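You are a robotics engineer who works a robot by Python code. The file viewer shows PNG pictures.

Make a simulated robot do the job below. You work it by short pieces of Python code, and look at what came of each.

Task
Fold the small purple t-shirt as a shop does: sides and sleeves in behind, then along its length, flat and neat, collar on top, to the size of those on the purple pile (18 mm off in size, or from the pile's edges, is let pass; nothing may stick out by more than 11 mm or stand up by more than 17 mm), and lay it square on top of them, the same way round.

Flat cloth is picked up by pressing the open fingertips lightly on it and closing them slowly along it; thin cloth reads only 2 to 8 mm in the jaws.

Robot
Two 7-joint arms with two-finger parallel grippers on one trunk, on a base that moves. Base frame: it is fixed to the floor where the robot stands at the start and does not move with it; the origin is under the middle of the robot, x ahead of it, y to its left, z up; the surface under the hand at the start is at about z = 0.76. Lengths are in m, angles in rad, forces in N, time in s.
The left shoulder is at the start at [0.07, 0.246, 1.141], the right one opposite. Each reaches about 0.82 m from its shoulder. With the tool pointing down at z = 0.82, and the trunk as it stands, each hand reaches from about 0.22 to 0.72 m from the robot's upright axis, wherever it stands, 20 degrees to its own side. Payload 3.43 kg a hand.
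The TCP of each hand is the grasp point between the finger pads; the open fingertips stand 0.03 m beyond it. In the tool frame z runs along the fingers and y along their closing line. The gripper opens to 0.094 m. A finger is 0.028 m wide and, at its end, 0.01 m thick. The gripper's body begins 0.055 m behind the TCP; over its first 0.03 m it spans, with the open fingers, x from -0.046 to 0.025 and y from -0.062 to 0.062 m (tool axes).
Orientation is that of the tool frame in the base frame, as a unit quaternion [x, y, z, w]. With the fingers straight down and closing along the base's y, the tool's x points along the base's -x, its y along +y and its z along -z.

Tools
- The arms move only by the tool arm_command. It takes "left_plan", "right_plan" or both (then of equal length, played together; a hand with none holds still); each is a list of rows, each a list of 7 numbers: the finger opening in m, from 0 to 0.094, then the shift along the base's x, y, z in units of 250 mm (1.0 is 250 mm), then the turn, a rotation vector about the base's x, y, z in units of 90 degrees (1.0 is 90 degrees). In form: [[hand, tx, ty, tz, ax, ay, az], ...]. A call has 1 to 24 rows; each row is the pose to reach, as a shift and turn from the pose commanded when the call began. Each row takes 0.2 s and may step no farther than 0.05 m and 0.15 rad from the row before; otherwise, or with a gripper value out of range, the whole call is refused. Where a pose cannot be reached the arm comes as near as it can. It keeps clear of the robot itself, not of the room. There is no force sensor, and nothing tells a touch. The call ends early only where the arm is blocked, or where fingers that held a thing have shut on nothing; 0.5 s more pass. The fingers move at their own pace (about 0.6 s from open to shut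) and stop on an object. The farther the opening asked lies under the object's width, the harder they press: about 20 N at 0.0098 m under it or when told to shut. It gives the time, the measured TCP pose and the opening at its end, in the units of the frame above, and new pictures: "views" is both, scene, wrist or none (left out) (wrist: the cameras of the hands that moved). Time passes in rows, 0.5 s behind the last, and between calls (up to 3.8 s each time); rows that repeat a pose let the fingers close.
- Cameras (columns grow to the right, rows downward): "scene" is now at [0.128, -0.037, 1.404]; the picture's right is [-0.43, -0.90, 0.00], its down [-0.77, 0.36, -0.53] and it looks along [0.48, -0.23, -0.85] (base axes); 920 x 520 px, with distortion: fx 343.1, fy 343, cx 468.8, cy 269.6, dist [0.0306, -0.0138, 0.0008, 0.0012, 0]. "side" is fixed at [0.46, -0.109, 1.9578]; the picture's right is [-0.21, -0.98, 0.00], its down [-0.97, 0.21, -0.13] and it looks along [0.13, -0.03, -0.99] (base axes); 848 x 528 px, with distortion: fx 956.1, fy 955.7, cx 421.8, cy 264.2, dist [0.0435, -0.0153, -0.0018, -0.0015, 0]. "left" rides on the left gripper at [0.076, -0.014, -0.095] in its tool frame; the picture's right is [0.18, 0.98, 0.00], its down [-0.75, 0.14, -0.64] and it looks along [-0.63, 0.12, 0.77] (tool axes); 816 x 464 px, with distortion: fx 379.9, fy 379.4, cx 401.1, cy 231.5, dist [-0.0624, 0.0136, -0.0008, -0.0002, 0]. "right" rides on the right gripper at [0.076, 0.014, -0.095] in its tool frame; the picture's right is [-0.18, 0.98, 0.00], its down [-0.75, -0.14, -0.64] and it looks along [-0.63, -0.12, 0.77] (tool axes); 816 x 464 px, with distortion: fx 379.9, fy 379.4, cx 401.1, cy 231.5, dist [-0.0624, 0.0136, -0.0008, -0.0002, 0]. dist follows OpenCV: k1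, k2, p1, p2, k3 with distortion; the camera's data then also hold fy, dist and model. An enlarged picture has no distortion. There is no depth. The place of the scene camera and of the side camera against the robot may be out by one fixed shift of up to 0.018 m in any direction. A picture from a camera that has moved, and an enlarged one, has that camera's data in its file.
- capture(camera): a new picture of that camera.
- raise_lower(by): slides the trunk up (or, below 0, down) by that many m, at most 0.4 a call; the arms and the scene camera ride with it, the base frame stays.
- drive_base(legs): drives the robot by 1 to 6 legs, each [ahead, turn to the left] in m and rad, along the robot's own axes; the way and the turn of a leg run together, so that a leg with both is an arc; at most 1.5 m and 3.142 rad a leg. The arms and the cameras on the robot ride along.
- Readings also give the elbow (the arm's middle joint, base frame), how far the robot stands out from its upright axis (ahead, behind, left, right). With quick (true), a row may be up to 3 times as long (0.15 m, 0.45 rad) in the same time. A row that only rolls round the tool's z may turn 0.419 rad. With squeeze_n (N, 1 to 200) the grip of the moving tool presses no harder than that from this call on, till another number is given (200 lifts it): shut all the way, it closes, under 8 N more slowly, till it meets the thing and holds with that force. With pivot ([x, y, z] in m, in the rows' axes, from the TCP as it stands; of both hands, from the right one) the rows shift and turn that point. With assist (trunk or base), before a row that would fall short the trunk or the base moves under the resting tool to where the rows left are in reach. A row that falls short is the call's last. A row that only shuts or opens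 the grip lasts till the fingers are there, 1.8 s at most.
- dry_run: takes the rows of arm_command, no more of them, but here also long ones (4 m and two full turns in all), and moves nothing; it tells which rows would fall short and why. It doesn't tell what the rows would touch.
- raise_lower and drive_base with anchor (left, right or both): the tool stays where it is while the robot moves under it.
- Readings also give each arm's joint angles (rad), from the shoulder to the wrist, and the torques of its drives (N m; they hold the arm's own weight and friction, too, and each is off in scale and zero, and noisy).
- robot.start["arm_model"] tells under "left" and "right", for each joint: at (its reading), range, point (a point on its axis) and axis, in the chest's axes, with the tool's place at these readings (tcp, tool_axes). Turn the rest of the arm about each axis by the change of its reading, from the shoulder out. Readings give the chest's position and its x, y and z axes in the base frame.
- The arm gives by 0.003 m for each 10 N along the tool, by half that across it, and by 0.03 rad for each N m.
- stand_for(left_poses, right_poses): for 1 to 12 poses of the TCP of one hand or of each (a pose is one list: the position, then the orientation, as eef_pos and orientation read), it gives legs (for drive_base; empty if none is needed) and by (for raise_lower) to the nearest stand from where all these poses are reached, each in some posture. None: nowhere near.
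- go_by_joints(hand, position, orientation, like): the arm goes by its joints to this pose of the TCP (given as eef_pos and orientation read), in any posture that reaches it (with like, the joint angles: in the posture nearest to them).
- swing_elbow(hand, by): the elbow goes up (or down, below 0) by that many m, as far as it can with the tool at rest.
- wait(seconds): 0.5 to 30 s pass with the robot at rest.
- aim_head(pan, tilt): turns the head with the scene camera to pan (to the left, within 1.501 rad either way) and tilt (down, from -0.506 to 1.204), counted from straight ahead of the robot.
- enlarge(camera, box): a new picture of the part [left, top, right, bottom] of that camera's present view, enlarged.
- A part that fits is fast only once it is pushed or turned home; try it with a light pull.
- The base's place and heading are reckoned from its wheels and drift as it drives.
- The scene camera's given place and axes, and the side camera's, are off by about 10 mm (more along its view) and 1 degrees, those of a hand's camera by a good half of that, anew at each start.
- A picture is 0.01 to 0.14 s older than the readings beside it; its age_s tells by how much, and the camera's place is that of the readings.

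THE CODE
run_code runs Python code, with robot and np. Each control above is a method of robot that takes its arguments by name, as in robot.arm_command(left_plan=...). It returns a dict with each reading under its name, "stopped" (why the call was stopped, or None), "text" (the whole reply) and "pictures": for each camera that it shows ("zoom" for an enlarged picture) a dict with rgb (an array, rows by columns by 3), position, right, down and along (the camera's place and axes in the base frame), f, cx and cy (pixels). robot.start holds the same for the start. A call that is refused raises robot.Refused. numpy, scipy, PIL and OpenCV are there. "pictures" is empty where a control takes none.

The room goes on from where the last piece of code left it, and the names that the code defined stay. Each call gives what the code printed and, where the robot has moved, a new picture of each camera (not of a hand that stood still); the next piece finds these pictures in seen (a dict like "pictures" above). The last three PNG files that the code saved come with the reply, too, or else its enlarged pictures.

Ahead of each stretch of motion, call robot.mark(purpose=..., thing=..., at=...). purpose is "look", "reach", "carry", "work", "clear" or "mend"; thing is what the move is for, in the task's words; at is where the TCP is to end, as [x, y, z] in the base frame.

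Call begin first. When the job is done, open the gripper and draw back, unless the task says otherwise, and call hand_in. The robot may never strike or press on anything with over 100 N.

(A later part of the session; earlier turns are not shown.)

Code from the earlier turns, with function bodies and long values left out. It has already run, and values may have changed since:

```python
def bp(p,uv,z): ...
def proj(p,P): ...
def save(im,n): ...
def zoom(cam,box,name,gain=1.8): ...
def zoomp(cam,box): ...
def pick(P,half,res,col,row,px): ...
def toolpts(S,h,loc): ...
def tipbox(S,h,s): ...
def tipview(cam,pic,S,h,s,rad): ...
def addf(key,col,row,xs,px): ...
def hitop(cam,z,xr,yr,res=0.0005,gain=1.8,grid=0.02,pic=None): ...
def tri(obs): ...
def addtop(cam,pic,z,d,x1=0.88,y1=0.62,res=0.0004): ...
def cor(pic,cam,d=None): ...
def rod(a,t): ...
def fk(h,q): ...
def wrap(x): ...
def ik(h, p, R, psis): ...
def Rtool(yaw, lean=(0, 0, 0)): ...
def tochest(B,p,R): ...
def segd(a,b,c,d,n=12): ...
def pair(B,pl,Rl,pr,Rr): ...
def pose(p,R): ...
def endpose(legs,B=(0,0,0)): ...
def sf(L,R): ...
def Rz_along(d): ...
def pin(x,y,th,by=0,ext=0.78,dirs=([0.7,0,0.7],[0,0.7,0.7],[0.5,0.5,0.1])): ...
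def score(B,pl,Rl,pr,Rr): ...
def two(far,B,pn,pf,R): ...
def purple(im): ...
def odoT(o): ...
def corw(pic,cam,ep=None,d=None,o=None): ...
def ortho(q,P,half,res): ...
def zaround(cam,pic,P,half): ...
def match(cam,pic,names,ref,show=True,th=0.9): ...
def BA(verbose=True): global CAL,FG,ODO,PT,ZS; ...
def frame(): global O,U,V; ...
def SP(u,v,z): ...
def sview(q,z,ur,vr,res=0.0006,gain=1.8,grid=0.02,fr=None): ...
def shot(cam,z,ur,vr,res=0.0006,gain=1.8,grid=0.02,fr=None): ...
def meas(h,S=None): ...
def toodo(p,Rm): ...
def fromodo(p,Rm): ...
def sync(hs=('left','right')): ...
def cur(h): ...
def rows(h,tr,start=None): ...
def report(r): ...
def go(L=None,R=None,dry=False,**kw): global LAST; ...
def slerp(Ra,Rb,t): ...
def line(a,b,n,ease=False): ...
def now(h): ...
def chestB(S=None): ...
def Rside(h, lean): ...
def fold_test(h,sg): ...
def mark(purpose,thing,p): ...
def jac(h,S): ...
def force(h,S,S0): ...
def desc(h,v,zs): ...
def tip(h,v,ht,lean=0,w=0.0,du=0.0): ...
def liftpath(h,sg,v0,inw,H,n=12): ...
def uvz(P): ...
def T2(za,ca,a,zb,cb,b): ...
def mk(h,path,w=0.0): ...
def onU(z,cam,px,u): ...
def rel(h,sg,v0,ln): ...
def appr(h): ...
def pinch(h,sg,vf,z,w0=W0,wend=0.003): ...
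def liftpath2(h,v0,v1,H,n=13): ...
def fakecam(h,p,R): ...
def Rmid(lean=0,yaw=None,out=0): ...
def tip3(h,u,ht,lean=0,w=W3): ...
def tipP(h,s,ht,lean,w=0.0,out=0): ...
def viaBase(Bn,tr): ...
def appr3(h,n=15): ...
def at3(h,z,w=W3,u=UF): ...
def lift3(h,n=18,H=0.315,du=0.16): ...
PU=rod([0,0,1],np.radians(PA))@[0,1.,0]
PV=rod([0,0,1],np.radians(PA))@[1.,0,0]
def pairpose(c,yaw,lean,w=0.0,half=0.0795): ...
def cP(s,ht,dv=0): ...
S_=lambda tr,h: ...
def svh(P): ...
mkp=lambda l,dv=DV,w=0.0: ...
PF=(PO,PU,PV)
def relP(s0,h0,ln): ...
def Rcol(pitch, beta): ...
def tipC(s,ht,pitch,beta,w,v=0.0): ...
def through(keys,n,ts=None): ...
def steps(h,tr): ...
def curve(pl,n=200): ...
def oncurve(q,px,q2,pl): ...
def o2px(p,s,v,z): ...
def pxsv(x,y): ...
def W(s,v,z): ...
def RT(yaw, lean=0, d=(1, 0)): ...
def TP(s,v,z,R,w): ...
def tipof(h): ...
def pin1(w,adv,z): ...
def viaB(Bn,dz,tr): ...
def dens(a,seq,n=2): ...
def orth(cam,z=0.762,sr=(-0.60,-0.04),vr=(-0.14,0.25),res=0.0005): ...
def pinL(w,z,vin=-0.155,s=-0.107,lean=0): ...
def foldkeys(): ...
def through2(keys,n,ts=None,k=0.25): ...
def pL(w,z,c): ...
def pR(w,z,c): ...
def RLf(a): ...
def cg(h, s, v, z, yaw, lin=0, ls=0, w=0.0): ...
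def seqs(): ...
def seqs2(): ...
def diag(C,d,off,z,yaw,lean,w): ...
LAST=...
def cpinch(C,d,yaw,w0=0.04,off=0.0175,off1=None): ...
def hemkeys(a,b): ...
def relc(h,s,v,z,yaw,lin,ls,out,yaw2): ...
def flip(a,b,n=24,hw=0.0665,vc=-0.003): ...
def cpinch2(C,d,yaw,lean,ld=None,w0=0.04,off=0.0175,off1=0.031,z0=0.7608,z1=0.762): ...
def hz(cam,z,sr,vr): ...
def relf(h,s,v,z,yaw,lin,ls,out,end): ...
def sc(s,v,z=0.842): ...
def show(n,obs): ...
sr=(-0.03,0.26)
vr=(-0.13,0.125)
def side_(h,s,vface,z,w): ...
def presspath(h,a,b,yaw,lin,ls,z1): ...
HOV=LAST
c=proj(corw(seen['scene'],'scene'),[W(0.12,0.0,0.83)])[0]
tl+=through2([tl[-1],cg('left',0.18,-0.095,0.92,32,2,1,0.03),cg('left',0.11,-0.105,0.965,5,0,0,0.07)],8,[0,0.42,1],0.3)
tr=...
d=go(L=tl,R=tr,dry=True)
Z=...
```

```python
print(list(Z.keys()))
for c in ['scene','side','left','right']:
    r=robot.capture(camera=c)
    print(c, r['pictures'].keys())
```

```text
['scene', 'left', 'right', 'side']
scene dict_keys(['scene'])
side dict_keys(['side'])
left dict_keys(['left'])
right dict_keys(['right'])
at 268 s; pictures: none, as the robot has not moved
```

```python
print(sr,vr)
sr=(-0.05,0.28);vr=(-0.15,0.15)
for c in ['scene','left','right','side']:
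    try:
        Z[c]=hz(c,0.84,sr,vr)
        print(c,Z[c]['rgb'].shape, ((Z[c]['position']-W(0,0,0))@np.array([PU,PV,[0,0,1]]).T).round(3))
    except Exception as e: print(c,e)
print(PF)
from PIL import Image
def g(im,gain=1.8): return np.clip(im.astype(float)*gain,0,255).astype(np.uint8)
save(g(Z['scene']['rgb']),'a.png');save(g(Z['side']['rgb']),'b.png')
im=np.hstack([sview(Z[c],0.84,sr,vr,0.0006,1.8,0.02,PF) for c in ['left','right']])
save(im,'c.png')
```

```text
(-0.03, 0.26) (-0.13, 0.125)
scene (518, 920, 3) [-0.183 -0.268  1.393]
left (459, 816, 3) [ 0.09  -0.172  1.081]
right (459, 816, 3) [0.076 0.173 1.079]
side (527, 848, 3) [-0.43  -0.217  1.958]
(array([0.7045, 0.308 , 0.    ]), array([0.05233596, 0.99862953, 0.        ]), array([ 0.99862953, -0.05233596,  0.        ]))
at 268 s; pictures: a.png, b.png, c.png
```

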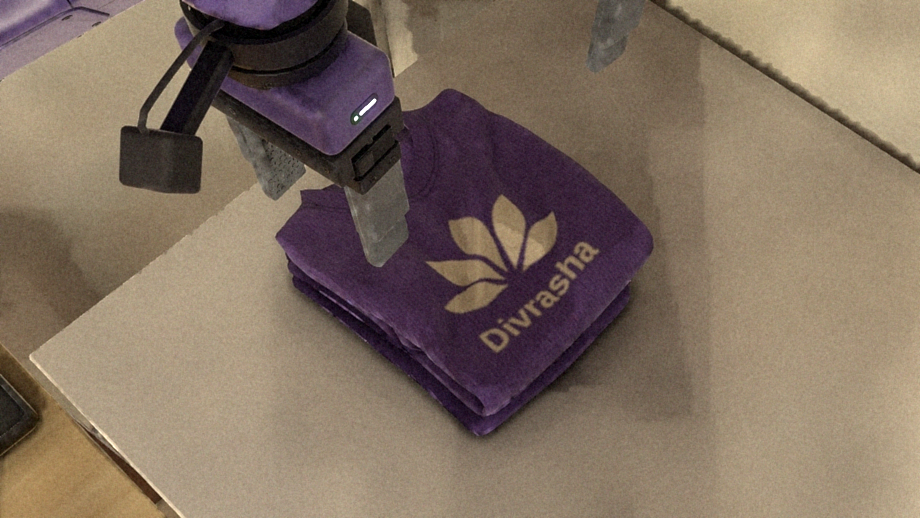

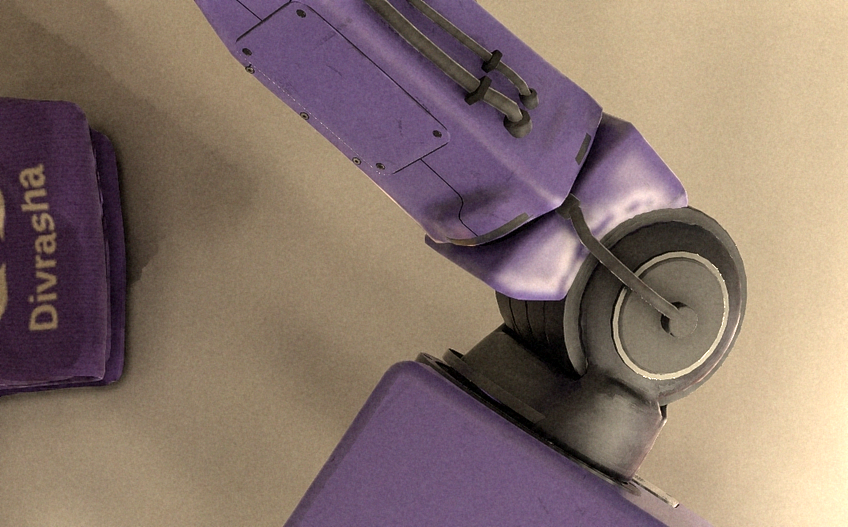

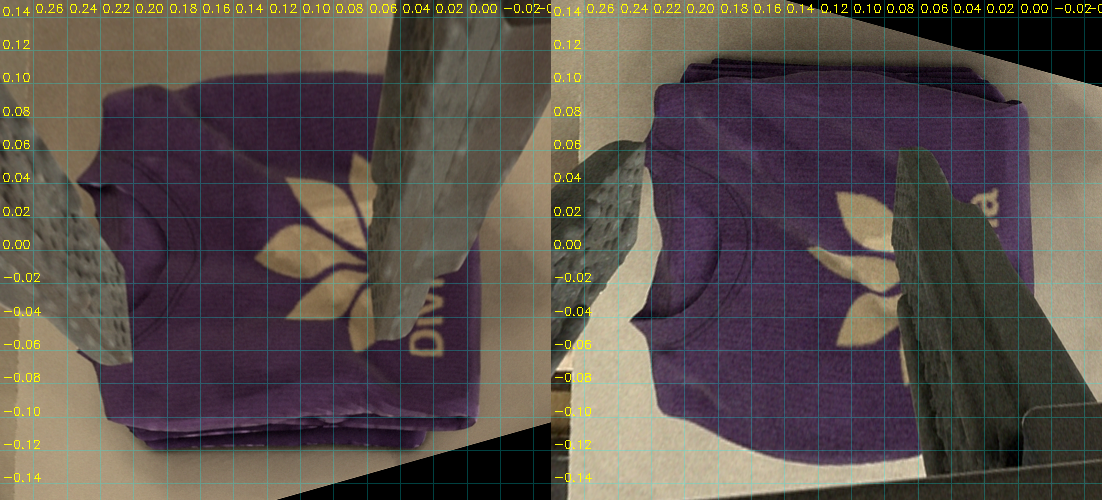

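```python
sr2=(0.0,0.24);vr2=(-0.13,-0.04)
Y={}
for c in ['scene','left','right']:
    Y[c]=hz(c,0.845,sr2,vr2)
    save(g(Y[c]['rgb'],2.4),{'scene':'a.png','left':'b.png','right':'c.png'}[c])
```

```text
at 268 s; pictures: a.png, b.png, c.png
```

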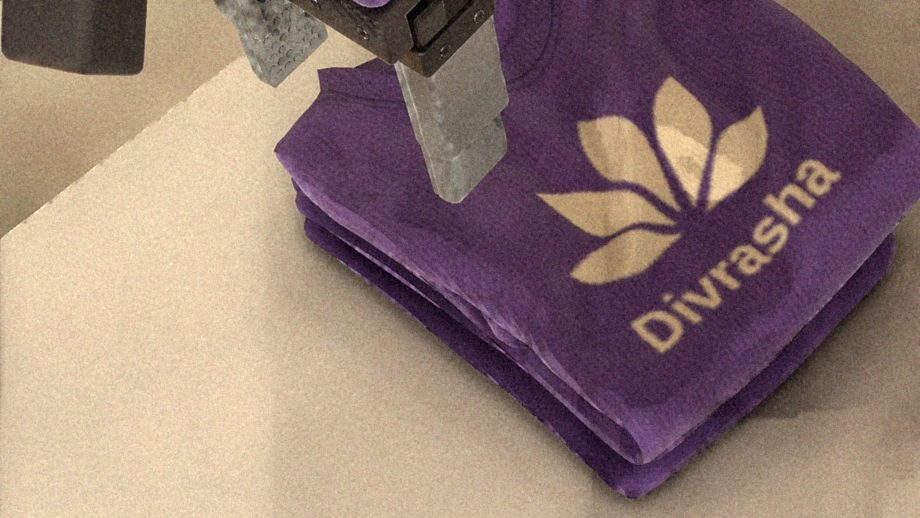

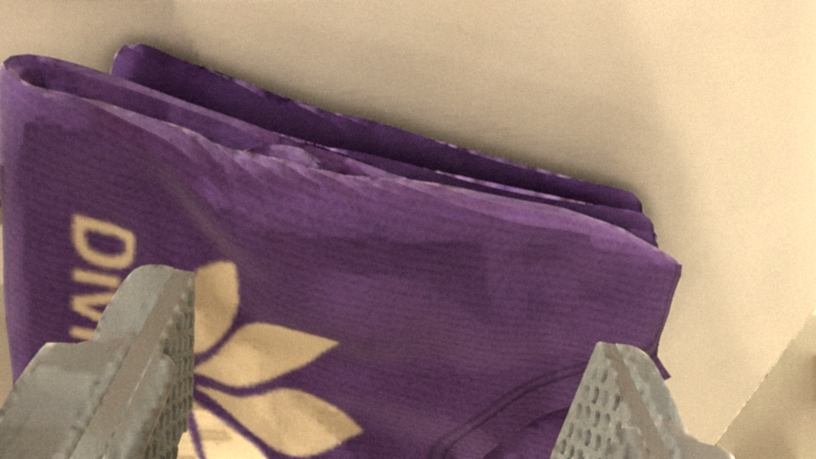

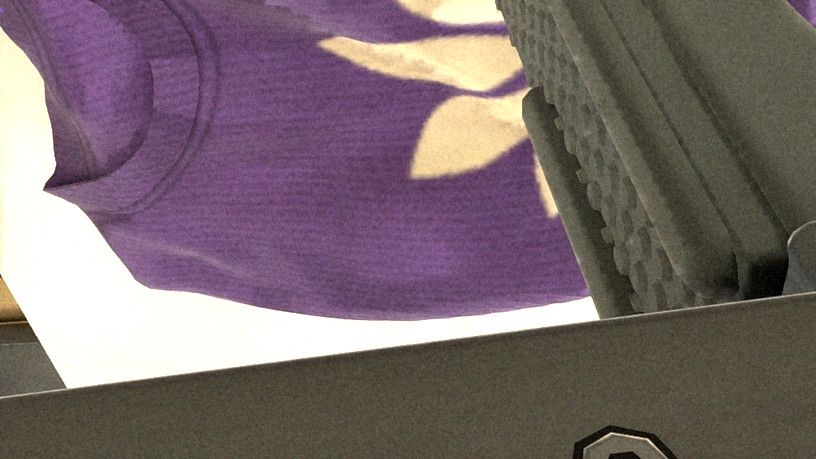

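```python
def pf(X): 
    d=np.array(X)-W(0,0,0);return np.array([d@PU,d@PV,X[2]])
for nm,a,b,c in [('leaf1',(573,275),(232,262),(556,217)),('leaf2',(537,193),(338,342),(411,179)),('leaf3',(580,123),(362,430),(318,41)),('corner',(276,151),(681,265),(148,288)),('collar',(319,69),(669,378),(44,189))]:
    X,e=tri([(Y['left'],b),(Y['right'],c)]);X2,e2=tri([(Y['left'],b),(Y['scene'],a)])
    print(nm,pf(X).round(4),e,pf(X2).round(4),e2)
silR=[(200,295),(250,305),(300,314),(350,319),(400,320),(450,318),(500,311),(550,303),(588,297)]
edgeL=[(620,232),(560,209),(500,195),(440,186),(380,178),(320,168),(260,154),(200,135),(140,112),(80,95)]
for z in [0.845,0.85,0.855,0.86,0.865]:
    print(z,'R',np.array([pf(x)[:2] for x in bp(Y['right'],np.array(silR,float),z)]).round(3).tolist())
    print(z,'L',np.array([pf(x)[:2] for x in bp(Y['left'],np.array(edgeL,float),z)]).round(3).tolist())
```

```text
leaf1 [ 0.0675 -0.0673  0.8536] [np.float64(0.0009), np.float64(0.0009)] [ 0.0684 -0.0669  0.8537] [np.float64(0.0004), np.float64(0.0004)]
leaf2 [ 0.1076 -0.047   0.8511] [np.float64(0.0004), np.float64(0.0004)] [ 0.1081 -0.047   0.8516] [np.float64(0.0003), np.float64(0.0003)]
leaf3 [ 0.1276 -0.0018  0.8354] [np.float64(0.0005), np.float64(0.0005)] [ 0.1283 -0.001   0.8349] [np.float64(0.0003), np.float64(0.0003)]
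corner [ 0.2154 -0.1012  0.8381] [np.float64(0.0011), np.float64(0.0011)] [ 0.219  -0.0995  0.8337] [np.float64(0.0002), np.float64(0.0002)]
collar [ 0.2415 -0.0543  0.8272] [np.float64(0.0006), np.float64(0.0006)] [ 0.2414 -0.0547  0.8286] [np.float64(0.0001), np.float64(0.0001)]
0.845 R [[0.192, -0.099], [0.175, -0.107], [0.158, -0.114], [0.141, -0.119], [0.123, -0.122], [0.105, -0.123], [0.088, -0.121], [0.071, -0.119], [0.059, -0.117]]
0.845 L [[0.188, -0.108], [0.166, -0.109], [0.146, -0.108], [0.127, -0.106], [0.108, -0.103], [0.089, -0.101], [0.071, -0.1], [0.053, -0.1], [0.035, -0.102], [0.018, -0.102]]
0.85 R [[0.189, -0.093], [0.173, -0.101], [0.156, -0.108], [0.139, -0.113], [0.122, -0.116], [0.105, -0.117], [0.088, -0.115], [0.071, -0.113], [0.059, -0.111]]
0.85 L [[0.186, -0.109], [0.164, -0.111], [0.145, -0.11], [0.126, -0.107], [0.108, -0.104], [0.089, -0.102], [0.071, -0.101], [0.053, -0.102], [0.036, -0.103], [0.019, -0.103]]
0.855 R [[0.187, -0.088], [0.171, -0.095], [0.154, -0.102], [0.138, -0.107], [0.121, -0.11], [0.104, -0.11], [0.087, -0.109], [0.071, -0.107], [0.059, -0.105]]
0.855 L [[0.184, -0.11], [0.163, -0.112], [0.144, -0.111], [0.125, -0.108], [0.107, -0.106], [0.089, -0.104], [0.072, -0.103], [0.054, -0.103], [0.037, -0.105], [0.021, -0.105]]
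0.86 R [[0.184, -0.082], [0.169, -0.089], [0.153, -0.096], [0.136, -0.101], [0.12, -0.103], [0.103, -0.104], [0.087, -0.102], [0.071, -0.1], [0.06, -0.099]]
0.86 L [[0.182, -0.112], [0.161, -0.113], [0.142, -0.112], [0.124, -0.11], [0.107, -0.107], [0.089, -0.105], [0.072, -0.104], [0.055, -0.105], [0.038, -0.106], [0.022, -0.106]]
0.865 R [[0.182, -0.076], [0.167, -0.083], [0.151, -0.09], [0.135, -0.094], [0.119, -0.097], [0.103, -0.098], [0.087, -0.096], [0.071, -0.094], [0.06, -0.093]]
0.865 L [[0.18, -0.113], [0.16, -0.115], [0.141, -0.114], [0.124, -0.111], [0.106, -0.109], [0.089, -0.107], [0.073, -0.106], [0.056, -0.106], [0.04, -0.108], [0.024, -0.108]]
at 268 s; pictures: none, as the robot has not moved
```

```python
import cv2
from scipy.ndimage import gaussian_filter
def rect(p,z,S,V):
    P=W(0,0,z)[None,None]+S[...,None]*PU+V[...,None]*PV
    uv=proj(p,P.reshape(-1,3)).reshape(*S.shape,2).astype(np.float32)
    return cv2.remap(p['rgb'].astype(np.float32),uv[...,0],uv[...,1],cv2.INTER_LINEAR)
# averaged enlarged pictures of the area
def avgz(c,z,sr_,vr_,n=4):
    ps=[hz(c,z,sr_,vr_) for i in range(n)]
    q=dict(ps[0]);q['rgb']=np.mean([p['rgb'].astype(float) for p in ps],0);print(c,np.abs(ps[0]['rgb'].astype(float)-ps[1]['rgb']).mean());return q
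sr3=(0.05,0.19);vr3=(-0.12,-0.04)
A={c:avgz(c,0.855,sr3,vr3) for c in ['left','right','scene']}
res=0.0004
ss=np.arange(0.20,0.04,-res);vv=np.arange(-0.03,-0.125,-res)
S,Vv=np.meshgrid(ss,vv)
ims=[np.clip(rect(A[c],0.857,S,Vv)*3,0,255) for c in A]
def hp(im,a=1.0,b=8):
    x=np.log(im.sum(2)+3);return gaussian_filter(x,a)-gaussian_filter(x,b)
top_=np.hstack(ims);bot=np.hstack([np.clip(128+hp(i)*1500,0,255) for i in ims])
save(np.vstack([top_,np.dstack([bot]*3)]).astype(np.uint8),'a.png')
```

```text
left 2.451909521978726
right 3.9319563700571005
scene 2.7341272172793913
at 268 s; pictures: a.png
```

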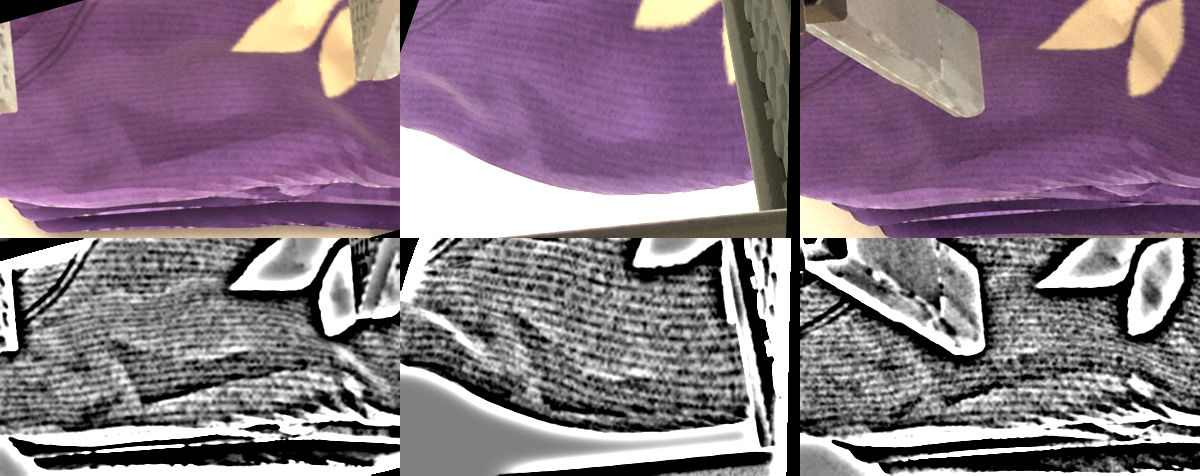

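```python
def sweep(pa,pb,sr_,vr_,zs,res=0.0004,win=9):
    ss=np.arange(sr_[1],sr_[0],-res);vv=np.arange(vr_[1],vr_[0],-res)
    S,Vv=np.meshgrid(ss,vv);out=[]
    for z in zs:
        a=hp(rect(pa,z,S,Vv),1.0,4);b=hp(rect(pb,z,S,Vv),1.0,4)
        a=np.clip(a,-.05,.05);b=np.clip(b,-.05,.05)
        n=gaussian_filter(a*b,win)/np.sqrt(gaussian_filter(a*a,win)*gaussian_filter(b*b,win)+1e-12)
        out.append(n)
    out=np.array(out);return ss,vv,zs[out.argmax(0)],out.max(0)
zs=np.arange(0.828,0.876,0.0004)
for pr in [('left','right'),('left','scene')]:
    ss,vv,H,Q=sweep(A[pr[0]],A[pr[1]],(0.04,0.20),(-0.11,-0.03),zs)
    print(pr);print('     ',' '.join('%7.3f'%s for s in ss[12::25]))
    for j in range(12,len(vv),20):
        print('%.3f'%vv[j],' '.join('%3d(%2d)'%(round(H[j,i]*1000),Q[j,i]*100) for i in range(12,len(ss),25)))
```

```text
('left', 'right')
        0.195   0.185   0.175   0.165   0.155   0.145   0.135   0.125   0.115   0.105   0.095   0.085   0.075   0.065   0.055   0.045
-0.035 840(38) 840(44) 842(50) 843(39) 850(52) 834(54) 843(54) 843(54) 846(32) 845(64) 843(72) 836(39) 846(36) 850(10) 873(17) 860( 9)
-0.043 840(59) 840(75) 840(47) 841(34) 854(42) 838(30) 869(28) 859(23) 849(34) 851(42) 850(72) 849(47) 846(76) 848(34) 871(28) 832(20)
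-0.051 840(81) 840(74) 841(38) 851(18) 861(42) 843(19) 828(18) 869(19) 870(22) 851(67) 850(69) 850(45) 846(61) 870(32) 870(35) 848(19)
-0.059 840(53) 850(22) 853(17) 844(17) 871(23) 870(26) 836(24) 876(19) 872(18) 867(29) 873(20) 868(26) 849(60) 869(32) 866(15) 857(13)
-0.067 833(20) 853(19) 854(19) 865(16) 850(39) 836(22) 836(21) 839(18) 859(17) 833(34) 864(26) 846(21) 851(38) 854(18) 859(19) 834(16)
-0.075 831(37) 860(26) 846(22) 848(27) 839(29) 842(18) 858(16) 865(19) 831(21) 862(33) 830(24) 836(39) 860(27) 853(22) 858(26) 875(30)
-0.083 852(33) 860(25) 862(20) 848(28) 870(20) 850(22) 836(19) 832(18) 876(26) 846(39) 850(30) 834(36) 846(24) 876(23) 865(25) 846(23)
-0.091 834(30) 852(26) 836(20) 848(17) 834(22) 856(23) 860(24) 832(37) 868(37) 835(40) 870(46) 862(46) 840(34) 868(24) 855(34) 855(19)
-0.099 835(36) 828(35) 846(36) 850(25) 875(33) 856(28) 875(30) 832(34) 872(31) 830(32) 861(43) 870(40) 872(32) 847(32) 870(22) 838(15)
-0.107 835(42) 843(25) 835(27) 867(30) 874(50) 856(31) 871(40) 858(57) 839(49) 841(43) 866(51) 837(44) 838(48) 865(49) 864(50) 856(28)
('left', 'scene')
        0.195   0.185   0.175   0.165   0.155   0.145   0.135   0.125   0.115   0.105   0.095   0.085   0.075   0.065   0.055   0.045
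-0.035 834(11) 847(14) 871(15) 843(21) 841( 7) 843(22) 843(43) 844(72) 844(64) 844(81) 845(92) 844(69) 850(69) 852(84) 835(63) 868(34)
-0.043 837(19) 870(31) 875(38) 869(14) 865(17) 828(18) 837(18) 846(36) 847(37) 848(87) 848(92) 847(93) 848(90) 849(73) 838(26) 854(27)
-0.051 842(67) 871(34) 876(40) 842(11) 829( 7) 829( 4) 842(13) 851(31) 854(35) 851(77) 851(79) 852(72) 850(76) 849(68) 856(16) 853(21)
-0.059 842(77) 842(58) 845(24) 840(12) 842( 5) 876(26) 852( 9) 850(26) 857(52) 858(47) 858(47) 857(50) 852(67) 852(83) 856(33) 840(27)
-0.067 841(57) 844(70) 846(56) 849(41) 847(47) 850(29) 873(12) 852(28) 860(56) 860(68) 861(54) 861(31) 854(57) 854(90) 853(79) 853(58)
-0.075 843(74) 846(76) 848(73) 850(76) 852(65) 828(47) 842(39) 854(38) 862(66) 863(79) 864(60) 864(64) 864(30) 860(39) 853(53) 853(68)
-0.083 842(82) 845(74) 848(78) 850(76) 853(79) 856(69) 858(61) 861(54) 863(69) 865(78) 866(76) 866(80) 866(72) 865(44) 862(26) 854(53)
-0.091 843(84) 845(73) 848(81) 850(74) 854(67) 856(70) 860(77) 863(81) 865(79) 866(83) 867(81) 867(85) 866(84) 866(75) 864(64) 860(30)
-0.099 844(80) 846(83) 848(83) 850(75) 853(74) 857(78) 859(81) 863(84) 864(78) 864(75) 865(73) 864(65) 861(61) 860(65) 828(55) 860(83)
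-0.107 828(80) 836(93) 842(93) 850(91) 844(90) 847(94) 847(92) 864(82) 863(82) 851(69) 856(48) 865(34) 828(41) 829(78) 841(85) 839(93)
at 268 s; pictures: none, as the robot has not moved
```

```python
B={c:avgz(c,0.845,(0.03,0.15),(-0.115,-0.085),6) for c in ['left','scene']}
def gam(im,k=3.0): return (255*np.clip(im*k/255,0,1)**0.8).astype(np.uint8)
save(cv2.resize(gam(B['left']['rgb']),None,fx=1.5,fy=1.5,interpolation=cv2.INTER_CUBIC),'a.png')
save(cv2.resize(gam(B['scene']['rgb']),None,fx=1.4,fy=1.4,interpolation=cv2.INTER_CUBIC),'b.png')
```

```text
left 3.4545287069076
scene 2.7420408762800066
at 268 s; pictures: a.png, b.png
```

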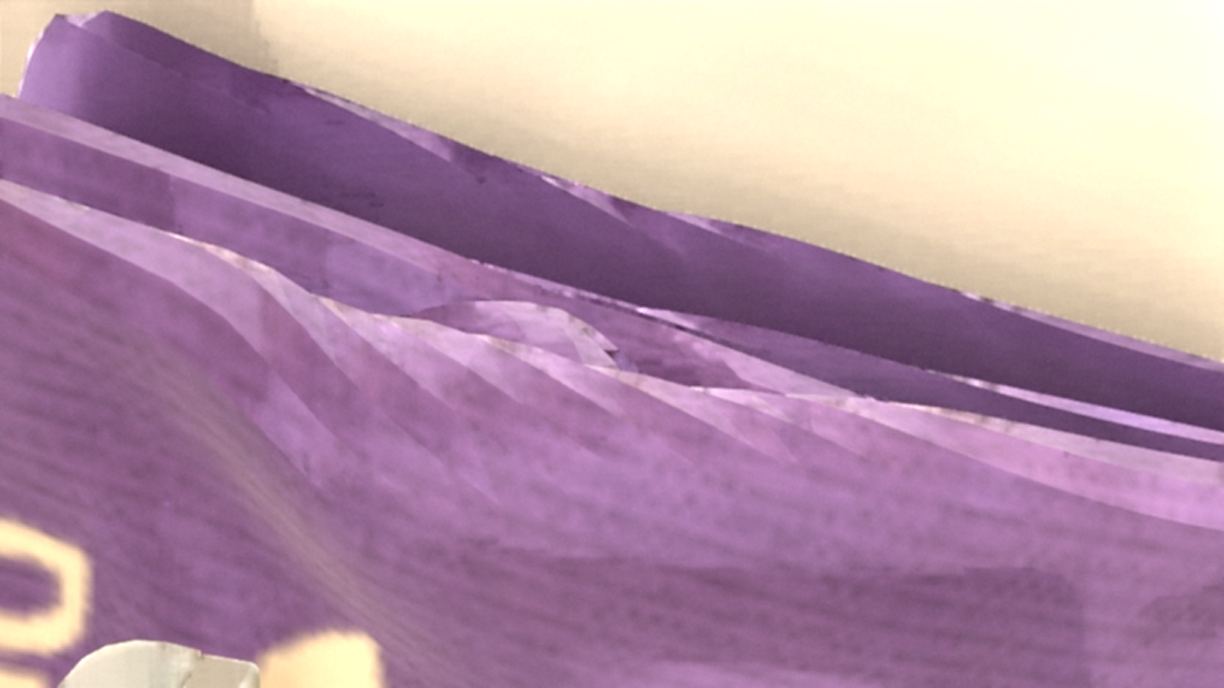

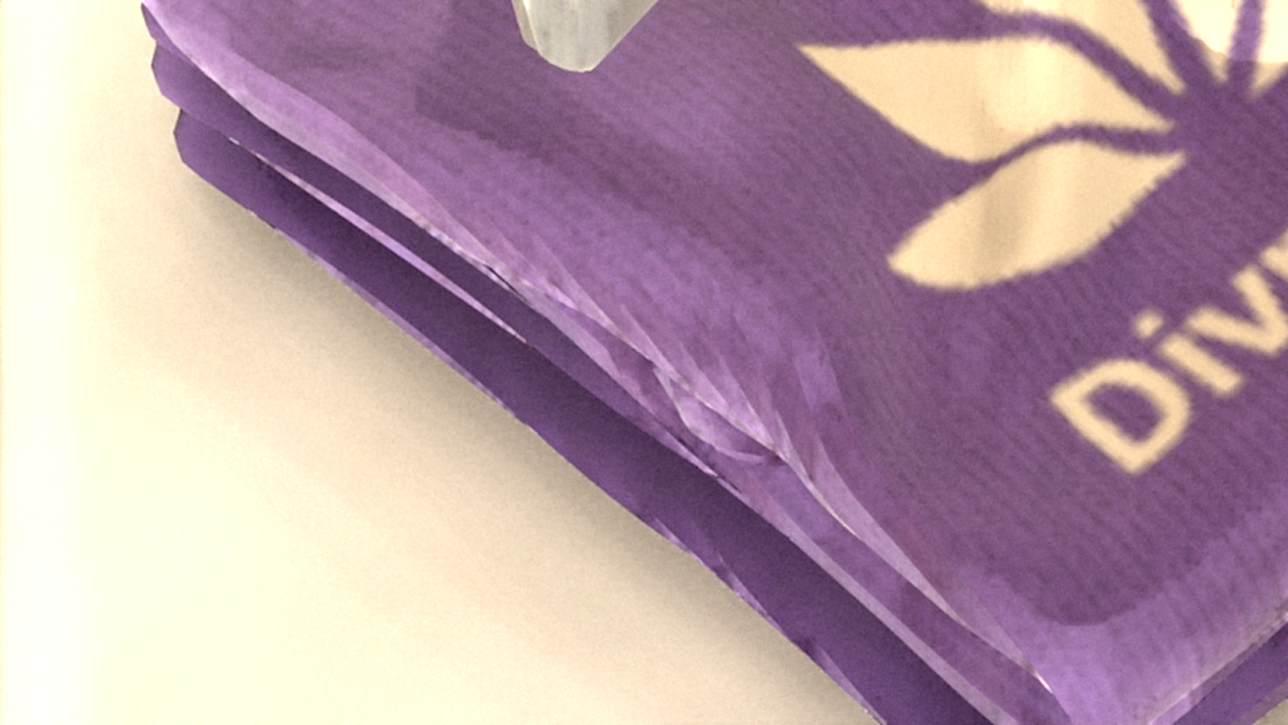

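```python
sr4=(0.0,0.22);vr4=(0.02,0.11)
C={c:avgz(c,0.845,sr4,vr4,6) for c in ['left','right','scene']}
zs=np.arange(0.826,0.87,0.0005)
for pr in [('right','scene'),('left','scene'),('left','right')]:
    ss,vv,H,Q=sweep(C[pr[0]],C[pr[1]],(0.0,0.22),(0.01,0.11),zs,win=10)
    print(pr);print('     ',' '.join('%7.3f'%s for s in ss[12::40]))
    for j in range(12,len(vv),25):
        print('%.3f'%vv[j],' '.join('%3d(%2d)'%(round(H[j,i]*1000),Q[j,i]*100) if Q[j,i]>0.42 else '   -   ' for i in range(12,len(ss),40)))
save(gam(C['right']['rgb'],2.0),'a.png')
```

```text
left 6.669559962692412
right 3.996516653139106
scene 2.7393724469811427
('right', 'scene')
        0.215   0.199   0.183   0.167   0.151   0.135   0.119   0.103   0.087   0.071   0.055   0.039   0.023   0.007
0.105 865(81) 826(50)    -       -    828(42)    -       -    834(59) 834(46) 832(42) 831(45) 828(44)    -       -   
0.095 836(59)    -       -       -       -       -       -    857(45) 861(42)    -       -       -    840(44)    -   
0.085 846(52)    -       -       -       -       -       -       -       -       -       -       -       -       -   
0.075    -       -       -       -       -       -       -       -       -       -       -       -       -       -   
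0.065    -       -       -       -       -       -    863(42)    -       -       -       -       -       -       -   
0.055    -       -       -       -       -       -    857(48) 861(45)    -       -       -       -       -       -   
0.045    -       -       -       -       -       -       -    846(45)    -       -       -       -    854(62)    -   
0.035    -       -       -       -       -       -       -    846(69) 846(80)    -       -       -    854(44)    -   
0.025    -       -    832(48) 831(59)    -       -    834(42) 847(56) 847(56)    -       -       -       -       -   
0.015    -       -       -    828(55)    -       -       -    850(79) 852(70)    -       -       -       -       -   
('left', 'scene')
        0.215   0.199   0.183   0.167   0.151   0.135   0.119   0.103   0.087   0.071   0.055   0.039   0.023   0.007
0.105 837(80) 840(82) 841(70) 836(71) 841(88) 843(90) 843(87) 844(88) 845(82) 847(86)    -       -       -       -   
0.095 838(59) 840(74) 841(55)    -    842(67) 844(49)    -       -    845(53) 847(73) 848(58)    -       -       -   
0.085 842(59) 840(42)    -       -       -    832(43) 846(43) 832(45)    -       -       -       -       -       -   
0.075 845(67)    -       -    846(44)    -    840(58) 829(53) 858(51) 850(51) 854(51)    -       -       -       -   
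0.065 843(49) 837(55) 839(57) 846(42)    -    839(61) 840(63) 840(56) 861(63) 851(58)    -       -       -       -   
0.055 849(44) 839(59) 839(68) 839(51)    -       -    858(53) 840(58) 841(57) 847(60)    -       -       -       -   
0.045 837(60) 838(68) 837(73) 839(64) 829(42)    -       -    846(43)    -    845(80)    -       -       -       -   
0.035    -    836(48) 836(78) 837(54)    -    850(52)    -    847(50) 847(84) 848(67) 829(43)    -       -       -   
0.025    -    834(43) 834(74) 835(88)    -    848(47) 852(68) 853(70) 849(68) 850(91)    -       -       -       -   
0.015    -       -    834(65) 835(90) 836(56) 843(47) 851(57) 853(88) 852(87) 849(77)    -       -       -    826(51)
('left', 'right')
        0.215   0.199   0.183   0.167   0.151   0.135   0.119   0.103   0.087   0.071   0.055   0.039   0.023   0.007
0.105 837(82)    -       -       -       -       -       -       -       -    835(42) 836(48)    -       -       -   
0.095 837(74)    -       -       -       -       -       -    853(46)    -       -       -       -       -       -   
0.085 840(57)    -       -       -       -       -       -       -       -       -       -       -       -    869(55)
0.075    -       -       -       -       -       -       -       -       -       -       -       -       -    870(46)
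0.065    -       -       -       -       -       -       -       -       -       -       -       -       -       -   
0.055    -       -       -       -       -       -    855(52)    -       -       -       -       -       -       -   
0.045    -       -       -       -       -       -    860(51)    -       -       -       -       -       -       -   
0.035    -       -    835(53)    -       -       -       -    846(66) 847(68)    -       -       -       -       -   
0.025 829(56)    -    835(51) 833(62)    -       -       -    826(76)    -       -       -       -       -       -   
0.015    -       -    829(51) 832(66)    -       -       -    853(69) 868(76)    -    866(50)    -       -       -
at 268 s; pictures: a.png
```

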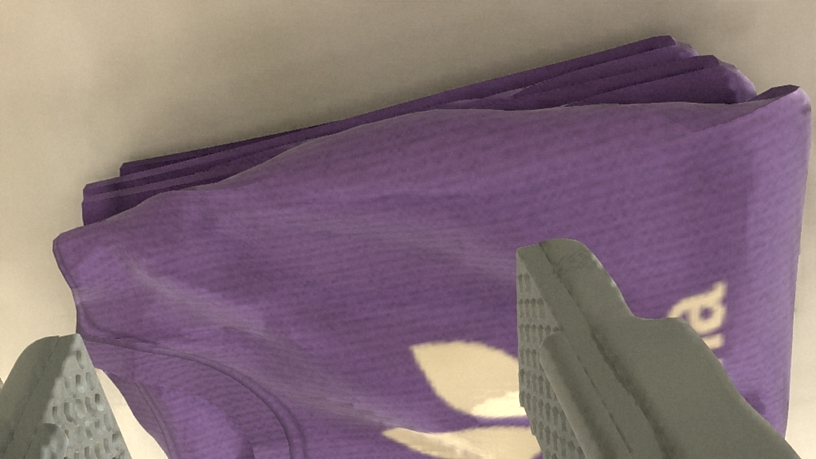

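```python
def pat(h,s,prof,yaw,lin,ls,w):
    f=lambda v,z:cg(h,s,v,z,yaw,lin,ls,w)
    v0,z0=prof[0]
    t=through2([now(h),f(v0,z0)],4,None,0.25)
    return t+[f(v,z) for v,z in prof[1:]]
pL=[(-0.102,0.884),(-0.101,0.872),(-0.0995,0.864),(-0.0975,0.857),(-0.0955,0.851),(-0.093,0.846),(-0.090,0.843),(-0.087,0.8415),(-0.084,0.841),(-0.084,0.841),(-0.084,0.841),(-0.084,0.846),(-0.084,0.855),(-0.085,0.870),(-0.090,0.900),(-0.099,0.938),(-0.105,0.965)]
pR=[(0.101,0.876),(0.100,0.862),(0.099,0.853),(0.098,0.846),(0.096,0.842),(0.093,0.840),(0.089,0.839),(0.085,0.839),(0.082,0.839),(0.082,0.839),(0.082,0.839),(0.082,0.844),(0.082,0.853),(0.083,0.868),(0.089,0.899),(0.099,0.938),(0.105,0.965)]
TL=pat('left',0.103,pL,2,13,0,0.036);TR=pat('right',0.11,pR,178,13,6,0.036)
# reopen on the way up so the hand cameras see past the fingers
for T in (TL,TR):
    for i,w in zip((-3,-2,-1),(0.045,0.07,0.09)): T[i]=(w,*T[i][1:])
print(len(TL),steps('left',TL),steps('right',TR))
go(TL,TR,dry=True);
```

```text
20 (np.float64(0.039), np.float64(0.064)) (np.float64(0.04), np.float64(0.063))
dry: every row is in reach
at 268 s; pictures: scene, side
```

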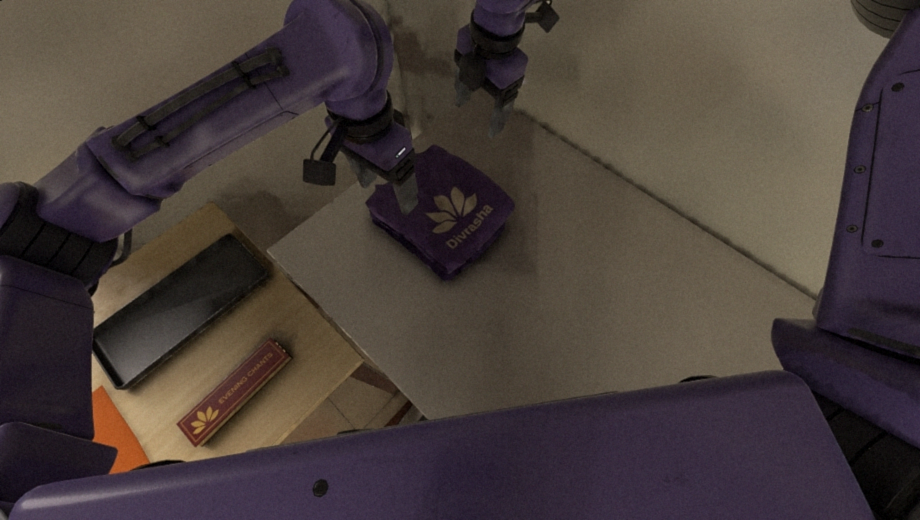

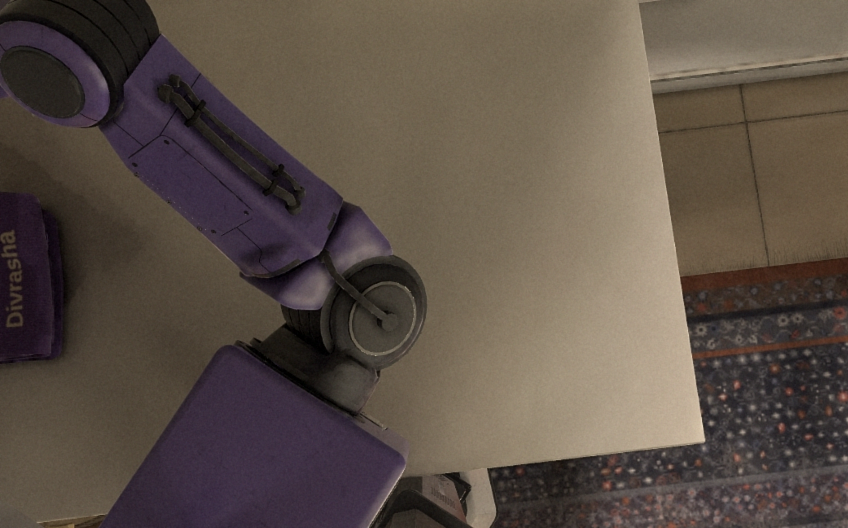

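```python
TR=pat('right',0.11,pR,178,13,1,0.036)
for i,w in zip((-3,-2,-1),(0.045,0.07,0.09)): TR[i]=(w,*TR[i][1:])
r=go(TL[:12],TR[:12],dry=True)
if 'every row' in r['text']:
    mark('work','small purple t-shirt: press its raised side edge flat',TL[11][1])
    go(TL[:12],TR[:12])
    p=hz('scene',0.84,sr,vr);save(g(p['rgb']),'a.png')
```

```text
dry: every row is in reach
t 270.7 stopped None
left [0.619  0.4153 0.8703] err mm [-0.4 -0.3  0.5] deg [ 0.1  0.  -0. ] w 0.0358 q [0.89, 0.529, 1.993, 1.895, -1.581, -1.894, 0.958] tq [13.65, 0.22, 6.95, 4.16, -0.11, 0.01, 0.26] elb [0.261, 0.514, 0.998]
right [0.7997 0.4131 0.8686] err mm [0.9 0.4 0.8] deg [-0.1 -0.  -0.2] w 0.0356 q [1.854, 0.154, 0.654, 1.115, -0.229, -1.203, -1.459] tq [18.08, 0.42, 4.82, -4.31, 0.26, -0.07, -0.01] elb [0.774, 0.122, 1.213]
chest [0.3322, 0.0551, 1.1597]
at 271 s; pictures: scene, right, left, side, a.png
```

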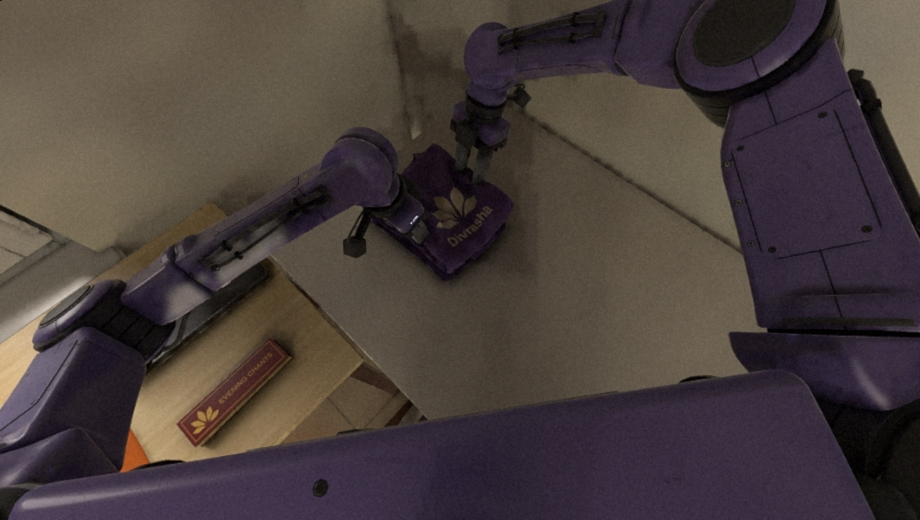

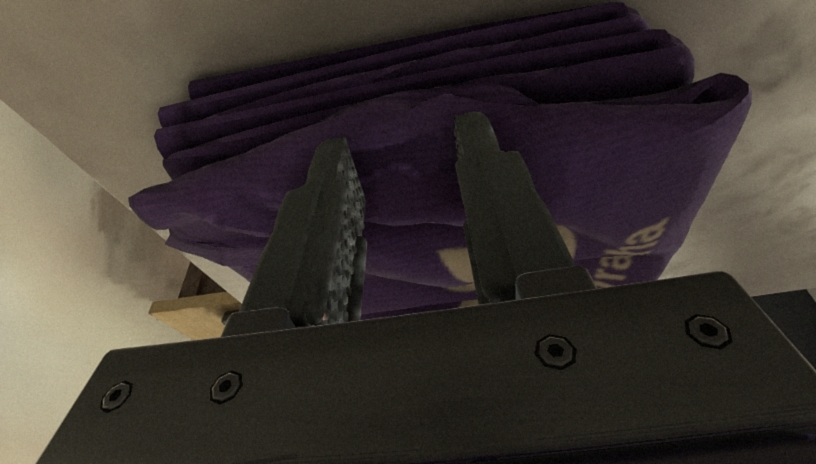

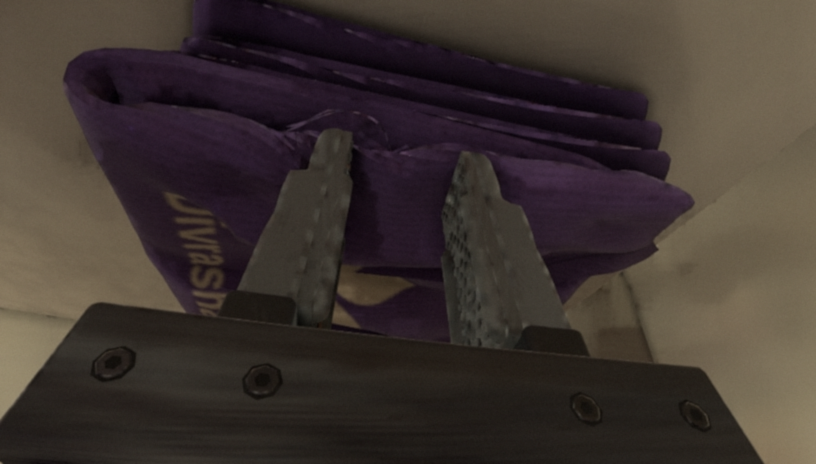

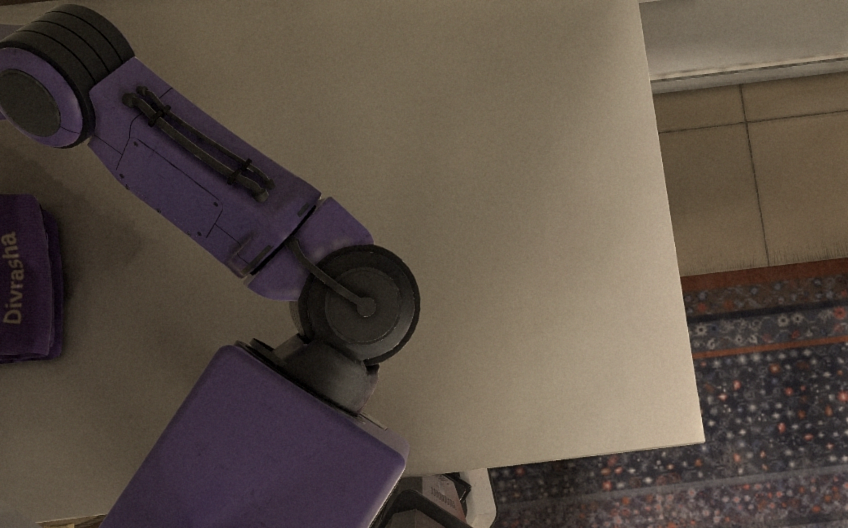

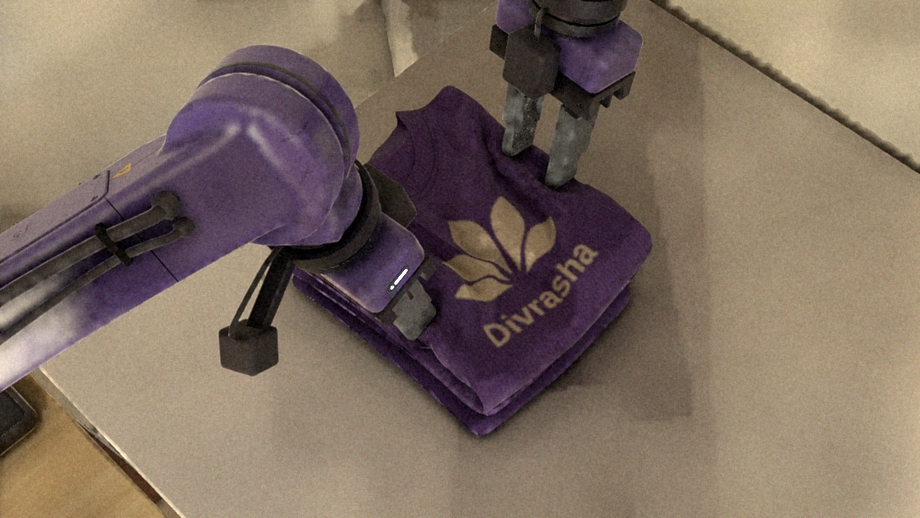

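```python
def avgb(c,box,n=5):
    ps=[corw(zoomp(c,box),c) for i in range(n)]
    q=dict(ps[0]);q['rgb']=np.mean([p['rgb'].astype(float) for p in ps],0);return q
a=avgb('left',[200,60,520,242]);b=avgb('right',[260,30,640,246])
save(cv2.resize(gam(a['rgb'],3),None,fx=1.4,fy=1.4),'a.png');save(cv2.resize(gam(b['rgb'],3.5),None,fx=1.4,fy=1.4),'b.png')
```

```text
at 271 s; pictures: a.png, b.png
```

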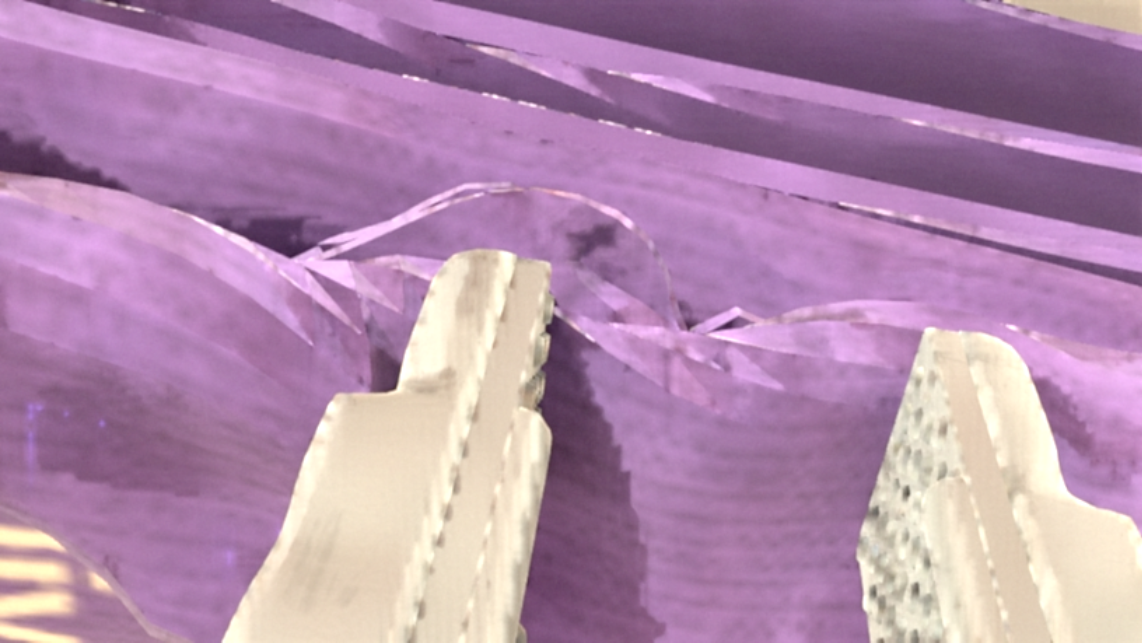

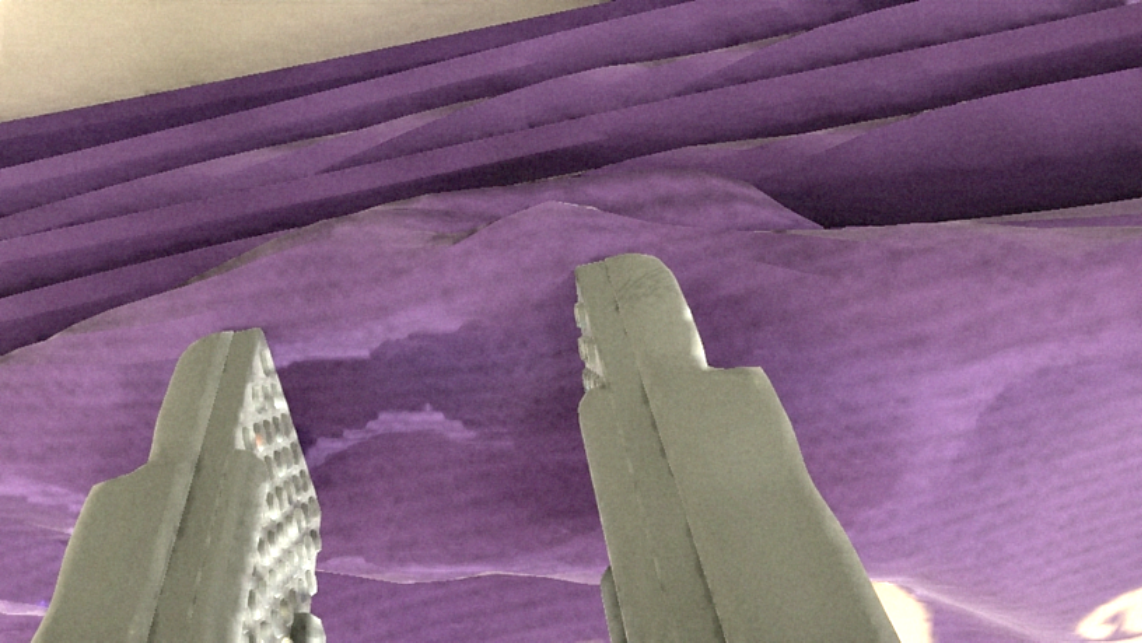

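```python
fL=lambda v,z,w=0.036,lin=13:cg('left',0.103,v,z,2,lin,0,w)
fR=lambda v,z,w=0.036,lin=13:cg('right',0.11,v,z,178,lin,1,w)
L=[fL(-0.084,0.8385),fL(-0.084,0.837),fL(-0.084,0.837),fL(-0.084,0.842),fL(-0.084,0.851),fL(-0.085,0.868),fL(-0.090,0.898,0.05,11),fL(-0.099,0.936,0.075,7),fL(-0.105,0.965,0.092,4)]
R=[fR(0.082,0.8385),fR(0.082,0.838),fR(0.082,0.838),fR(0.082,0.842),fR(0.082,0.851),fR(0.083,0.868),fR(0.089,0.898,0.05,11),fR(0.099,0.936,0.075,7),fR(0.105,0.965,0.092,4)]
print(steps('left',L),steps('right',R))
mark('work','small purple t-shirt: press its side edge flat and lift off',L[-1][1])
go(L,R)
for c in ['scene','left','right']: Z[c]=hz(c,0.84,sr,vr)
save(g(Z['scene']['rgb'],2.2),'a.png')
save(np.hstack([sview(Z[c],0.84,sr,vr,0.0006,1.8,0.02,PF) for c in ['left','right']]),'c.png')
```

```text
(np.float64(0.039), np.float64(0.07)) (np.float64(0.039), np.float64(0.07))
t 273.1 stopped None
left [0.6034 0.4171 0.9945] err mm [ 0.4  0.6 -0. ] deg [ 0.1 -0.   0.1] w 0.0917 q [1.274, 0.515, 1.95, 1.894, -0.965, -2.264, 1.288] tq [14.89, 0.49, 7.71, 1.92, -0.07, -0.12, 0.28] elb [0.295, 0.544, 1.088]
right [0.8183 0.4118 0.9944] err mm [ 1.1  0.1 -0.1] deg [-0.  -0.1 -0.3] w 0.0925 q [2.147, 0.157, 0.635, 1.22, -0.206, -1.36, -1.316] tq [17.99, 1.08, 4.33, -5.26, 0.13, -0.17, 0.02] elb [0.755, 0.101, 1.292]
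chest [0.3325, 0.0554, 1.1597]
at 273 s; pictures: scene, right, left, side, a.png, c.png
```

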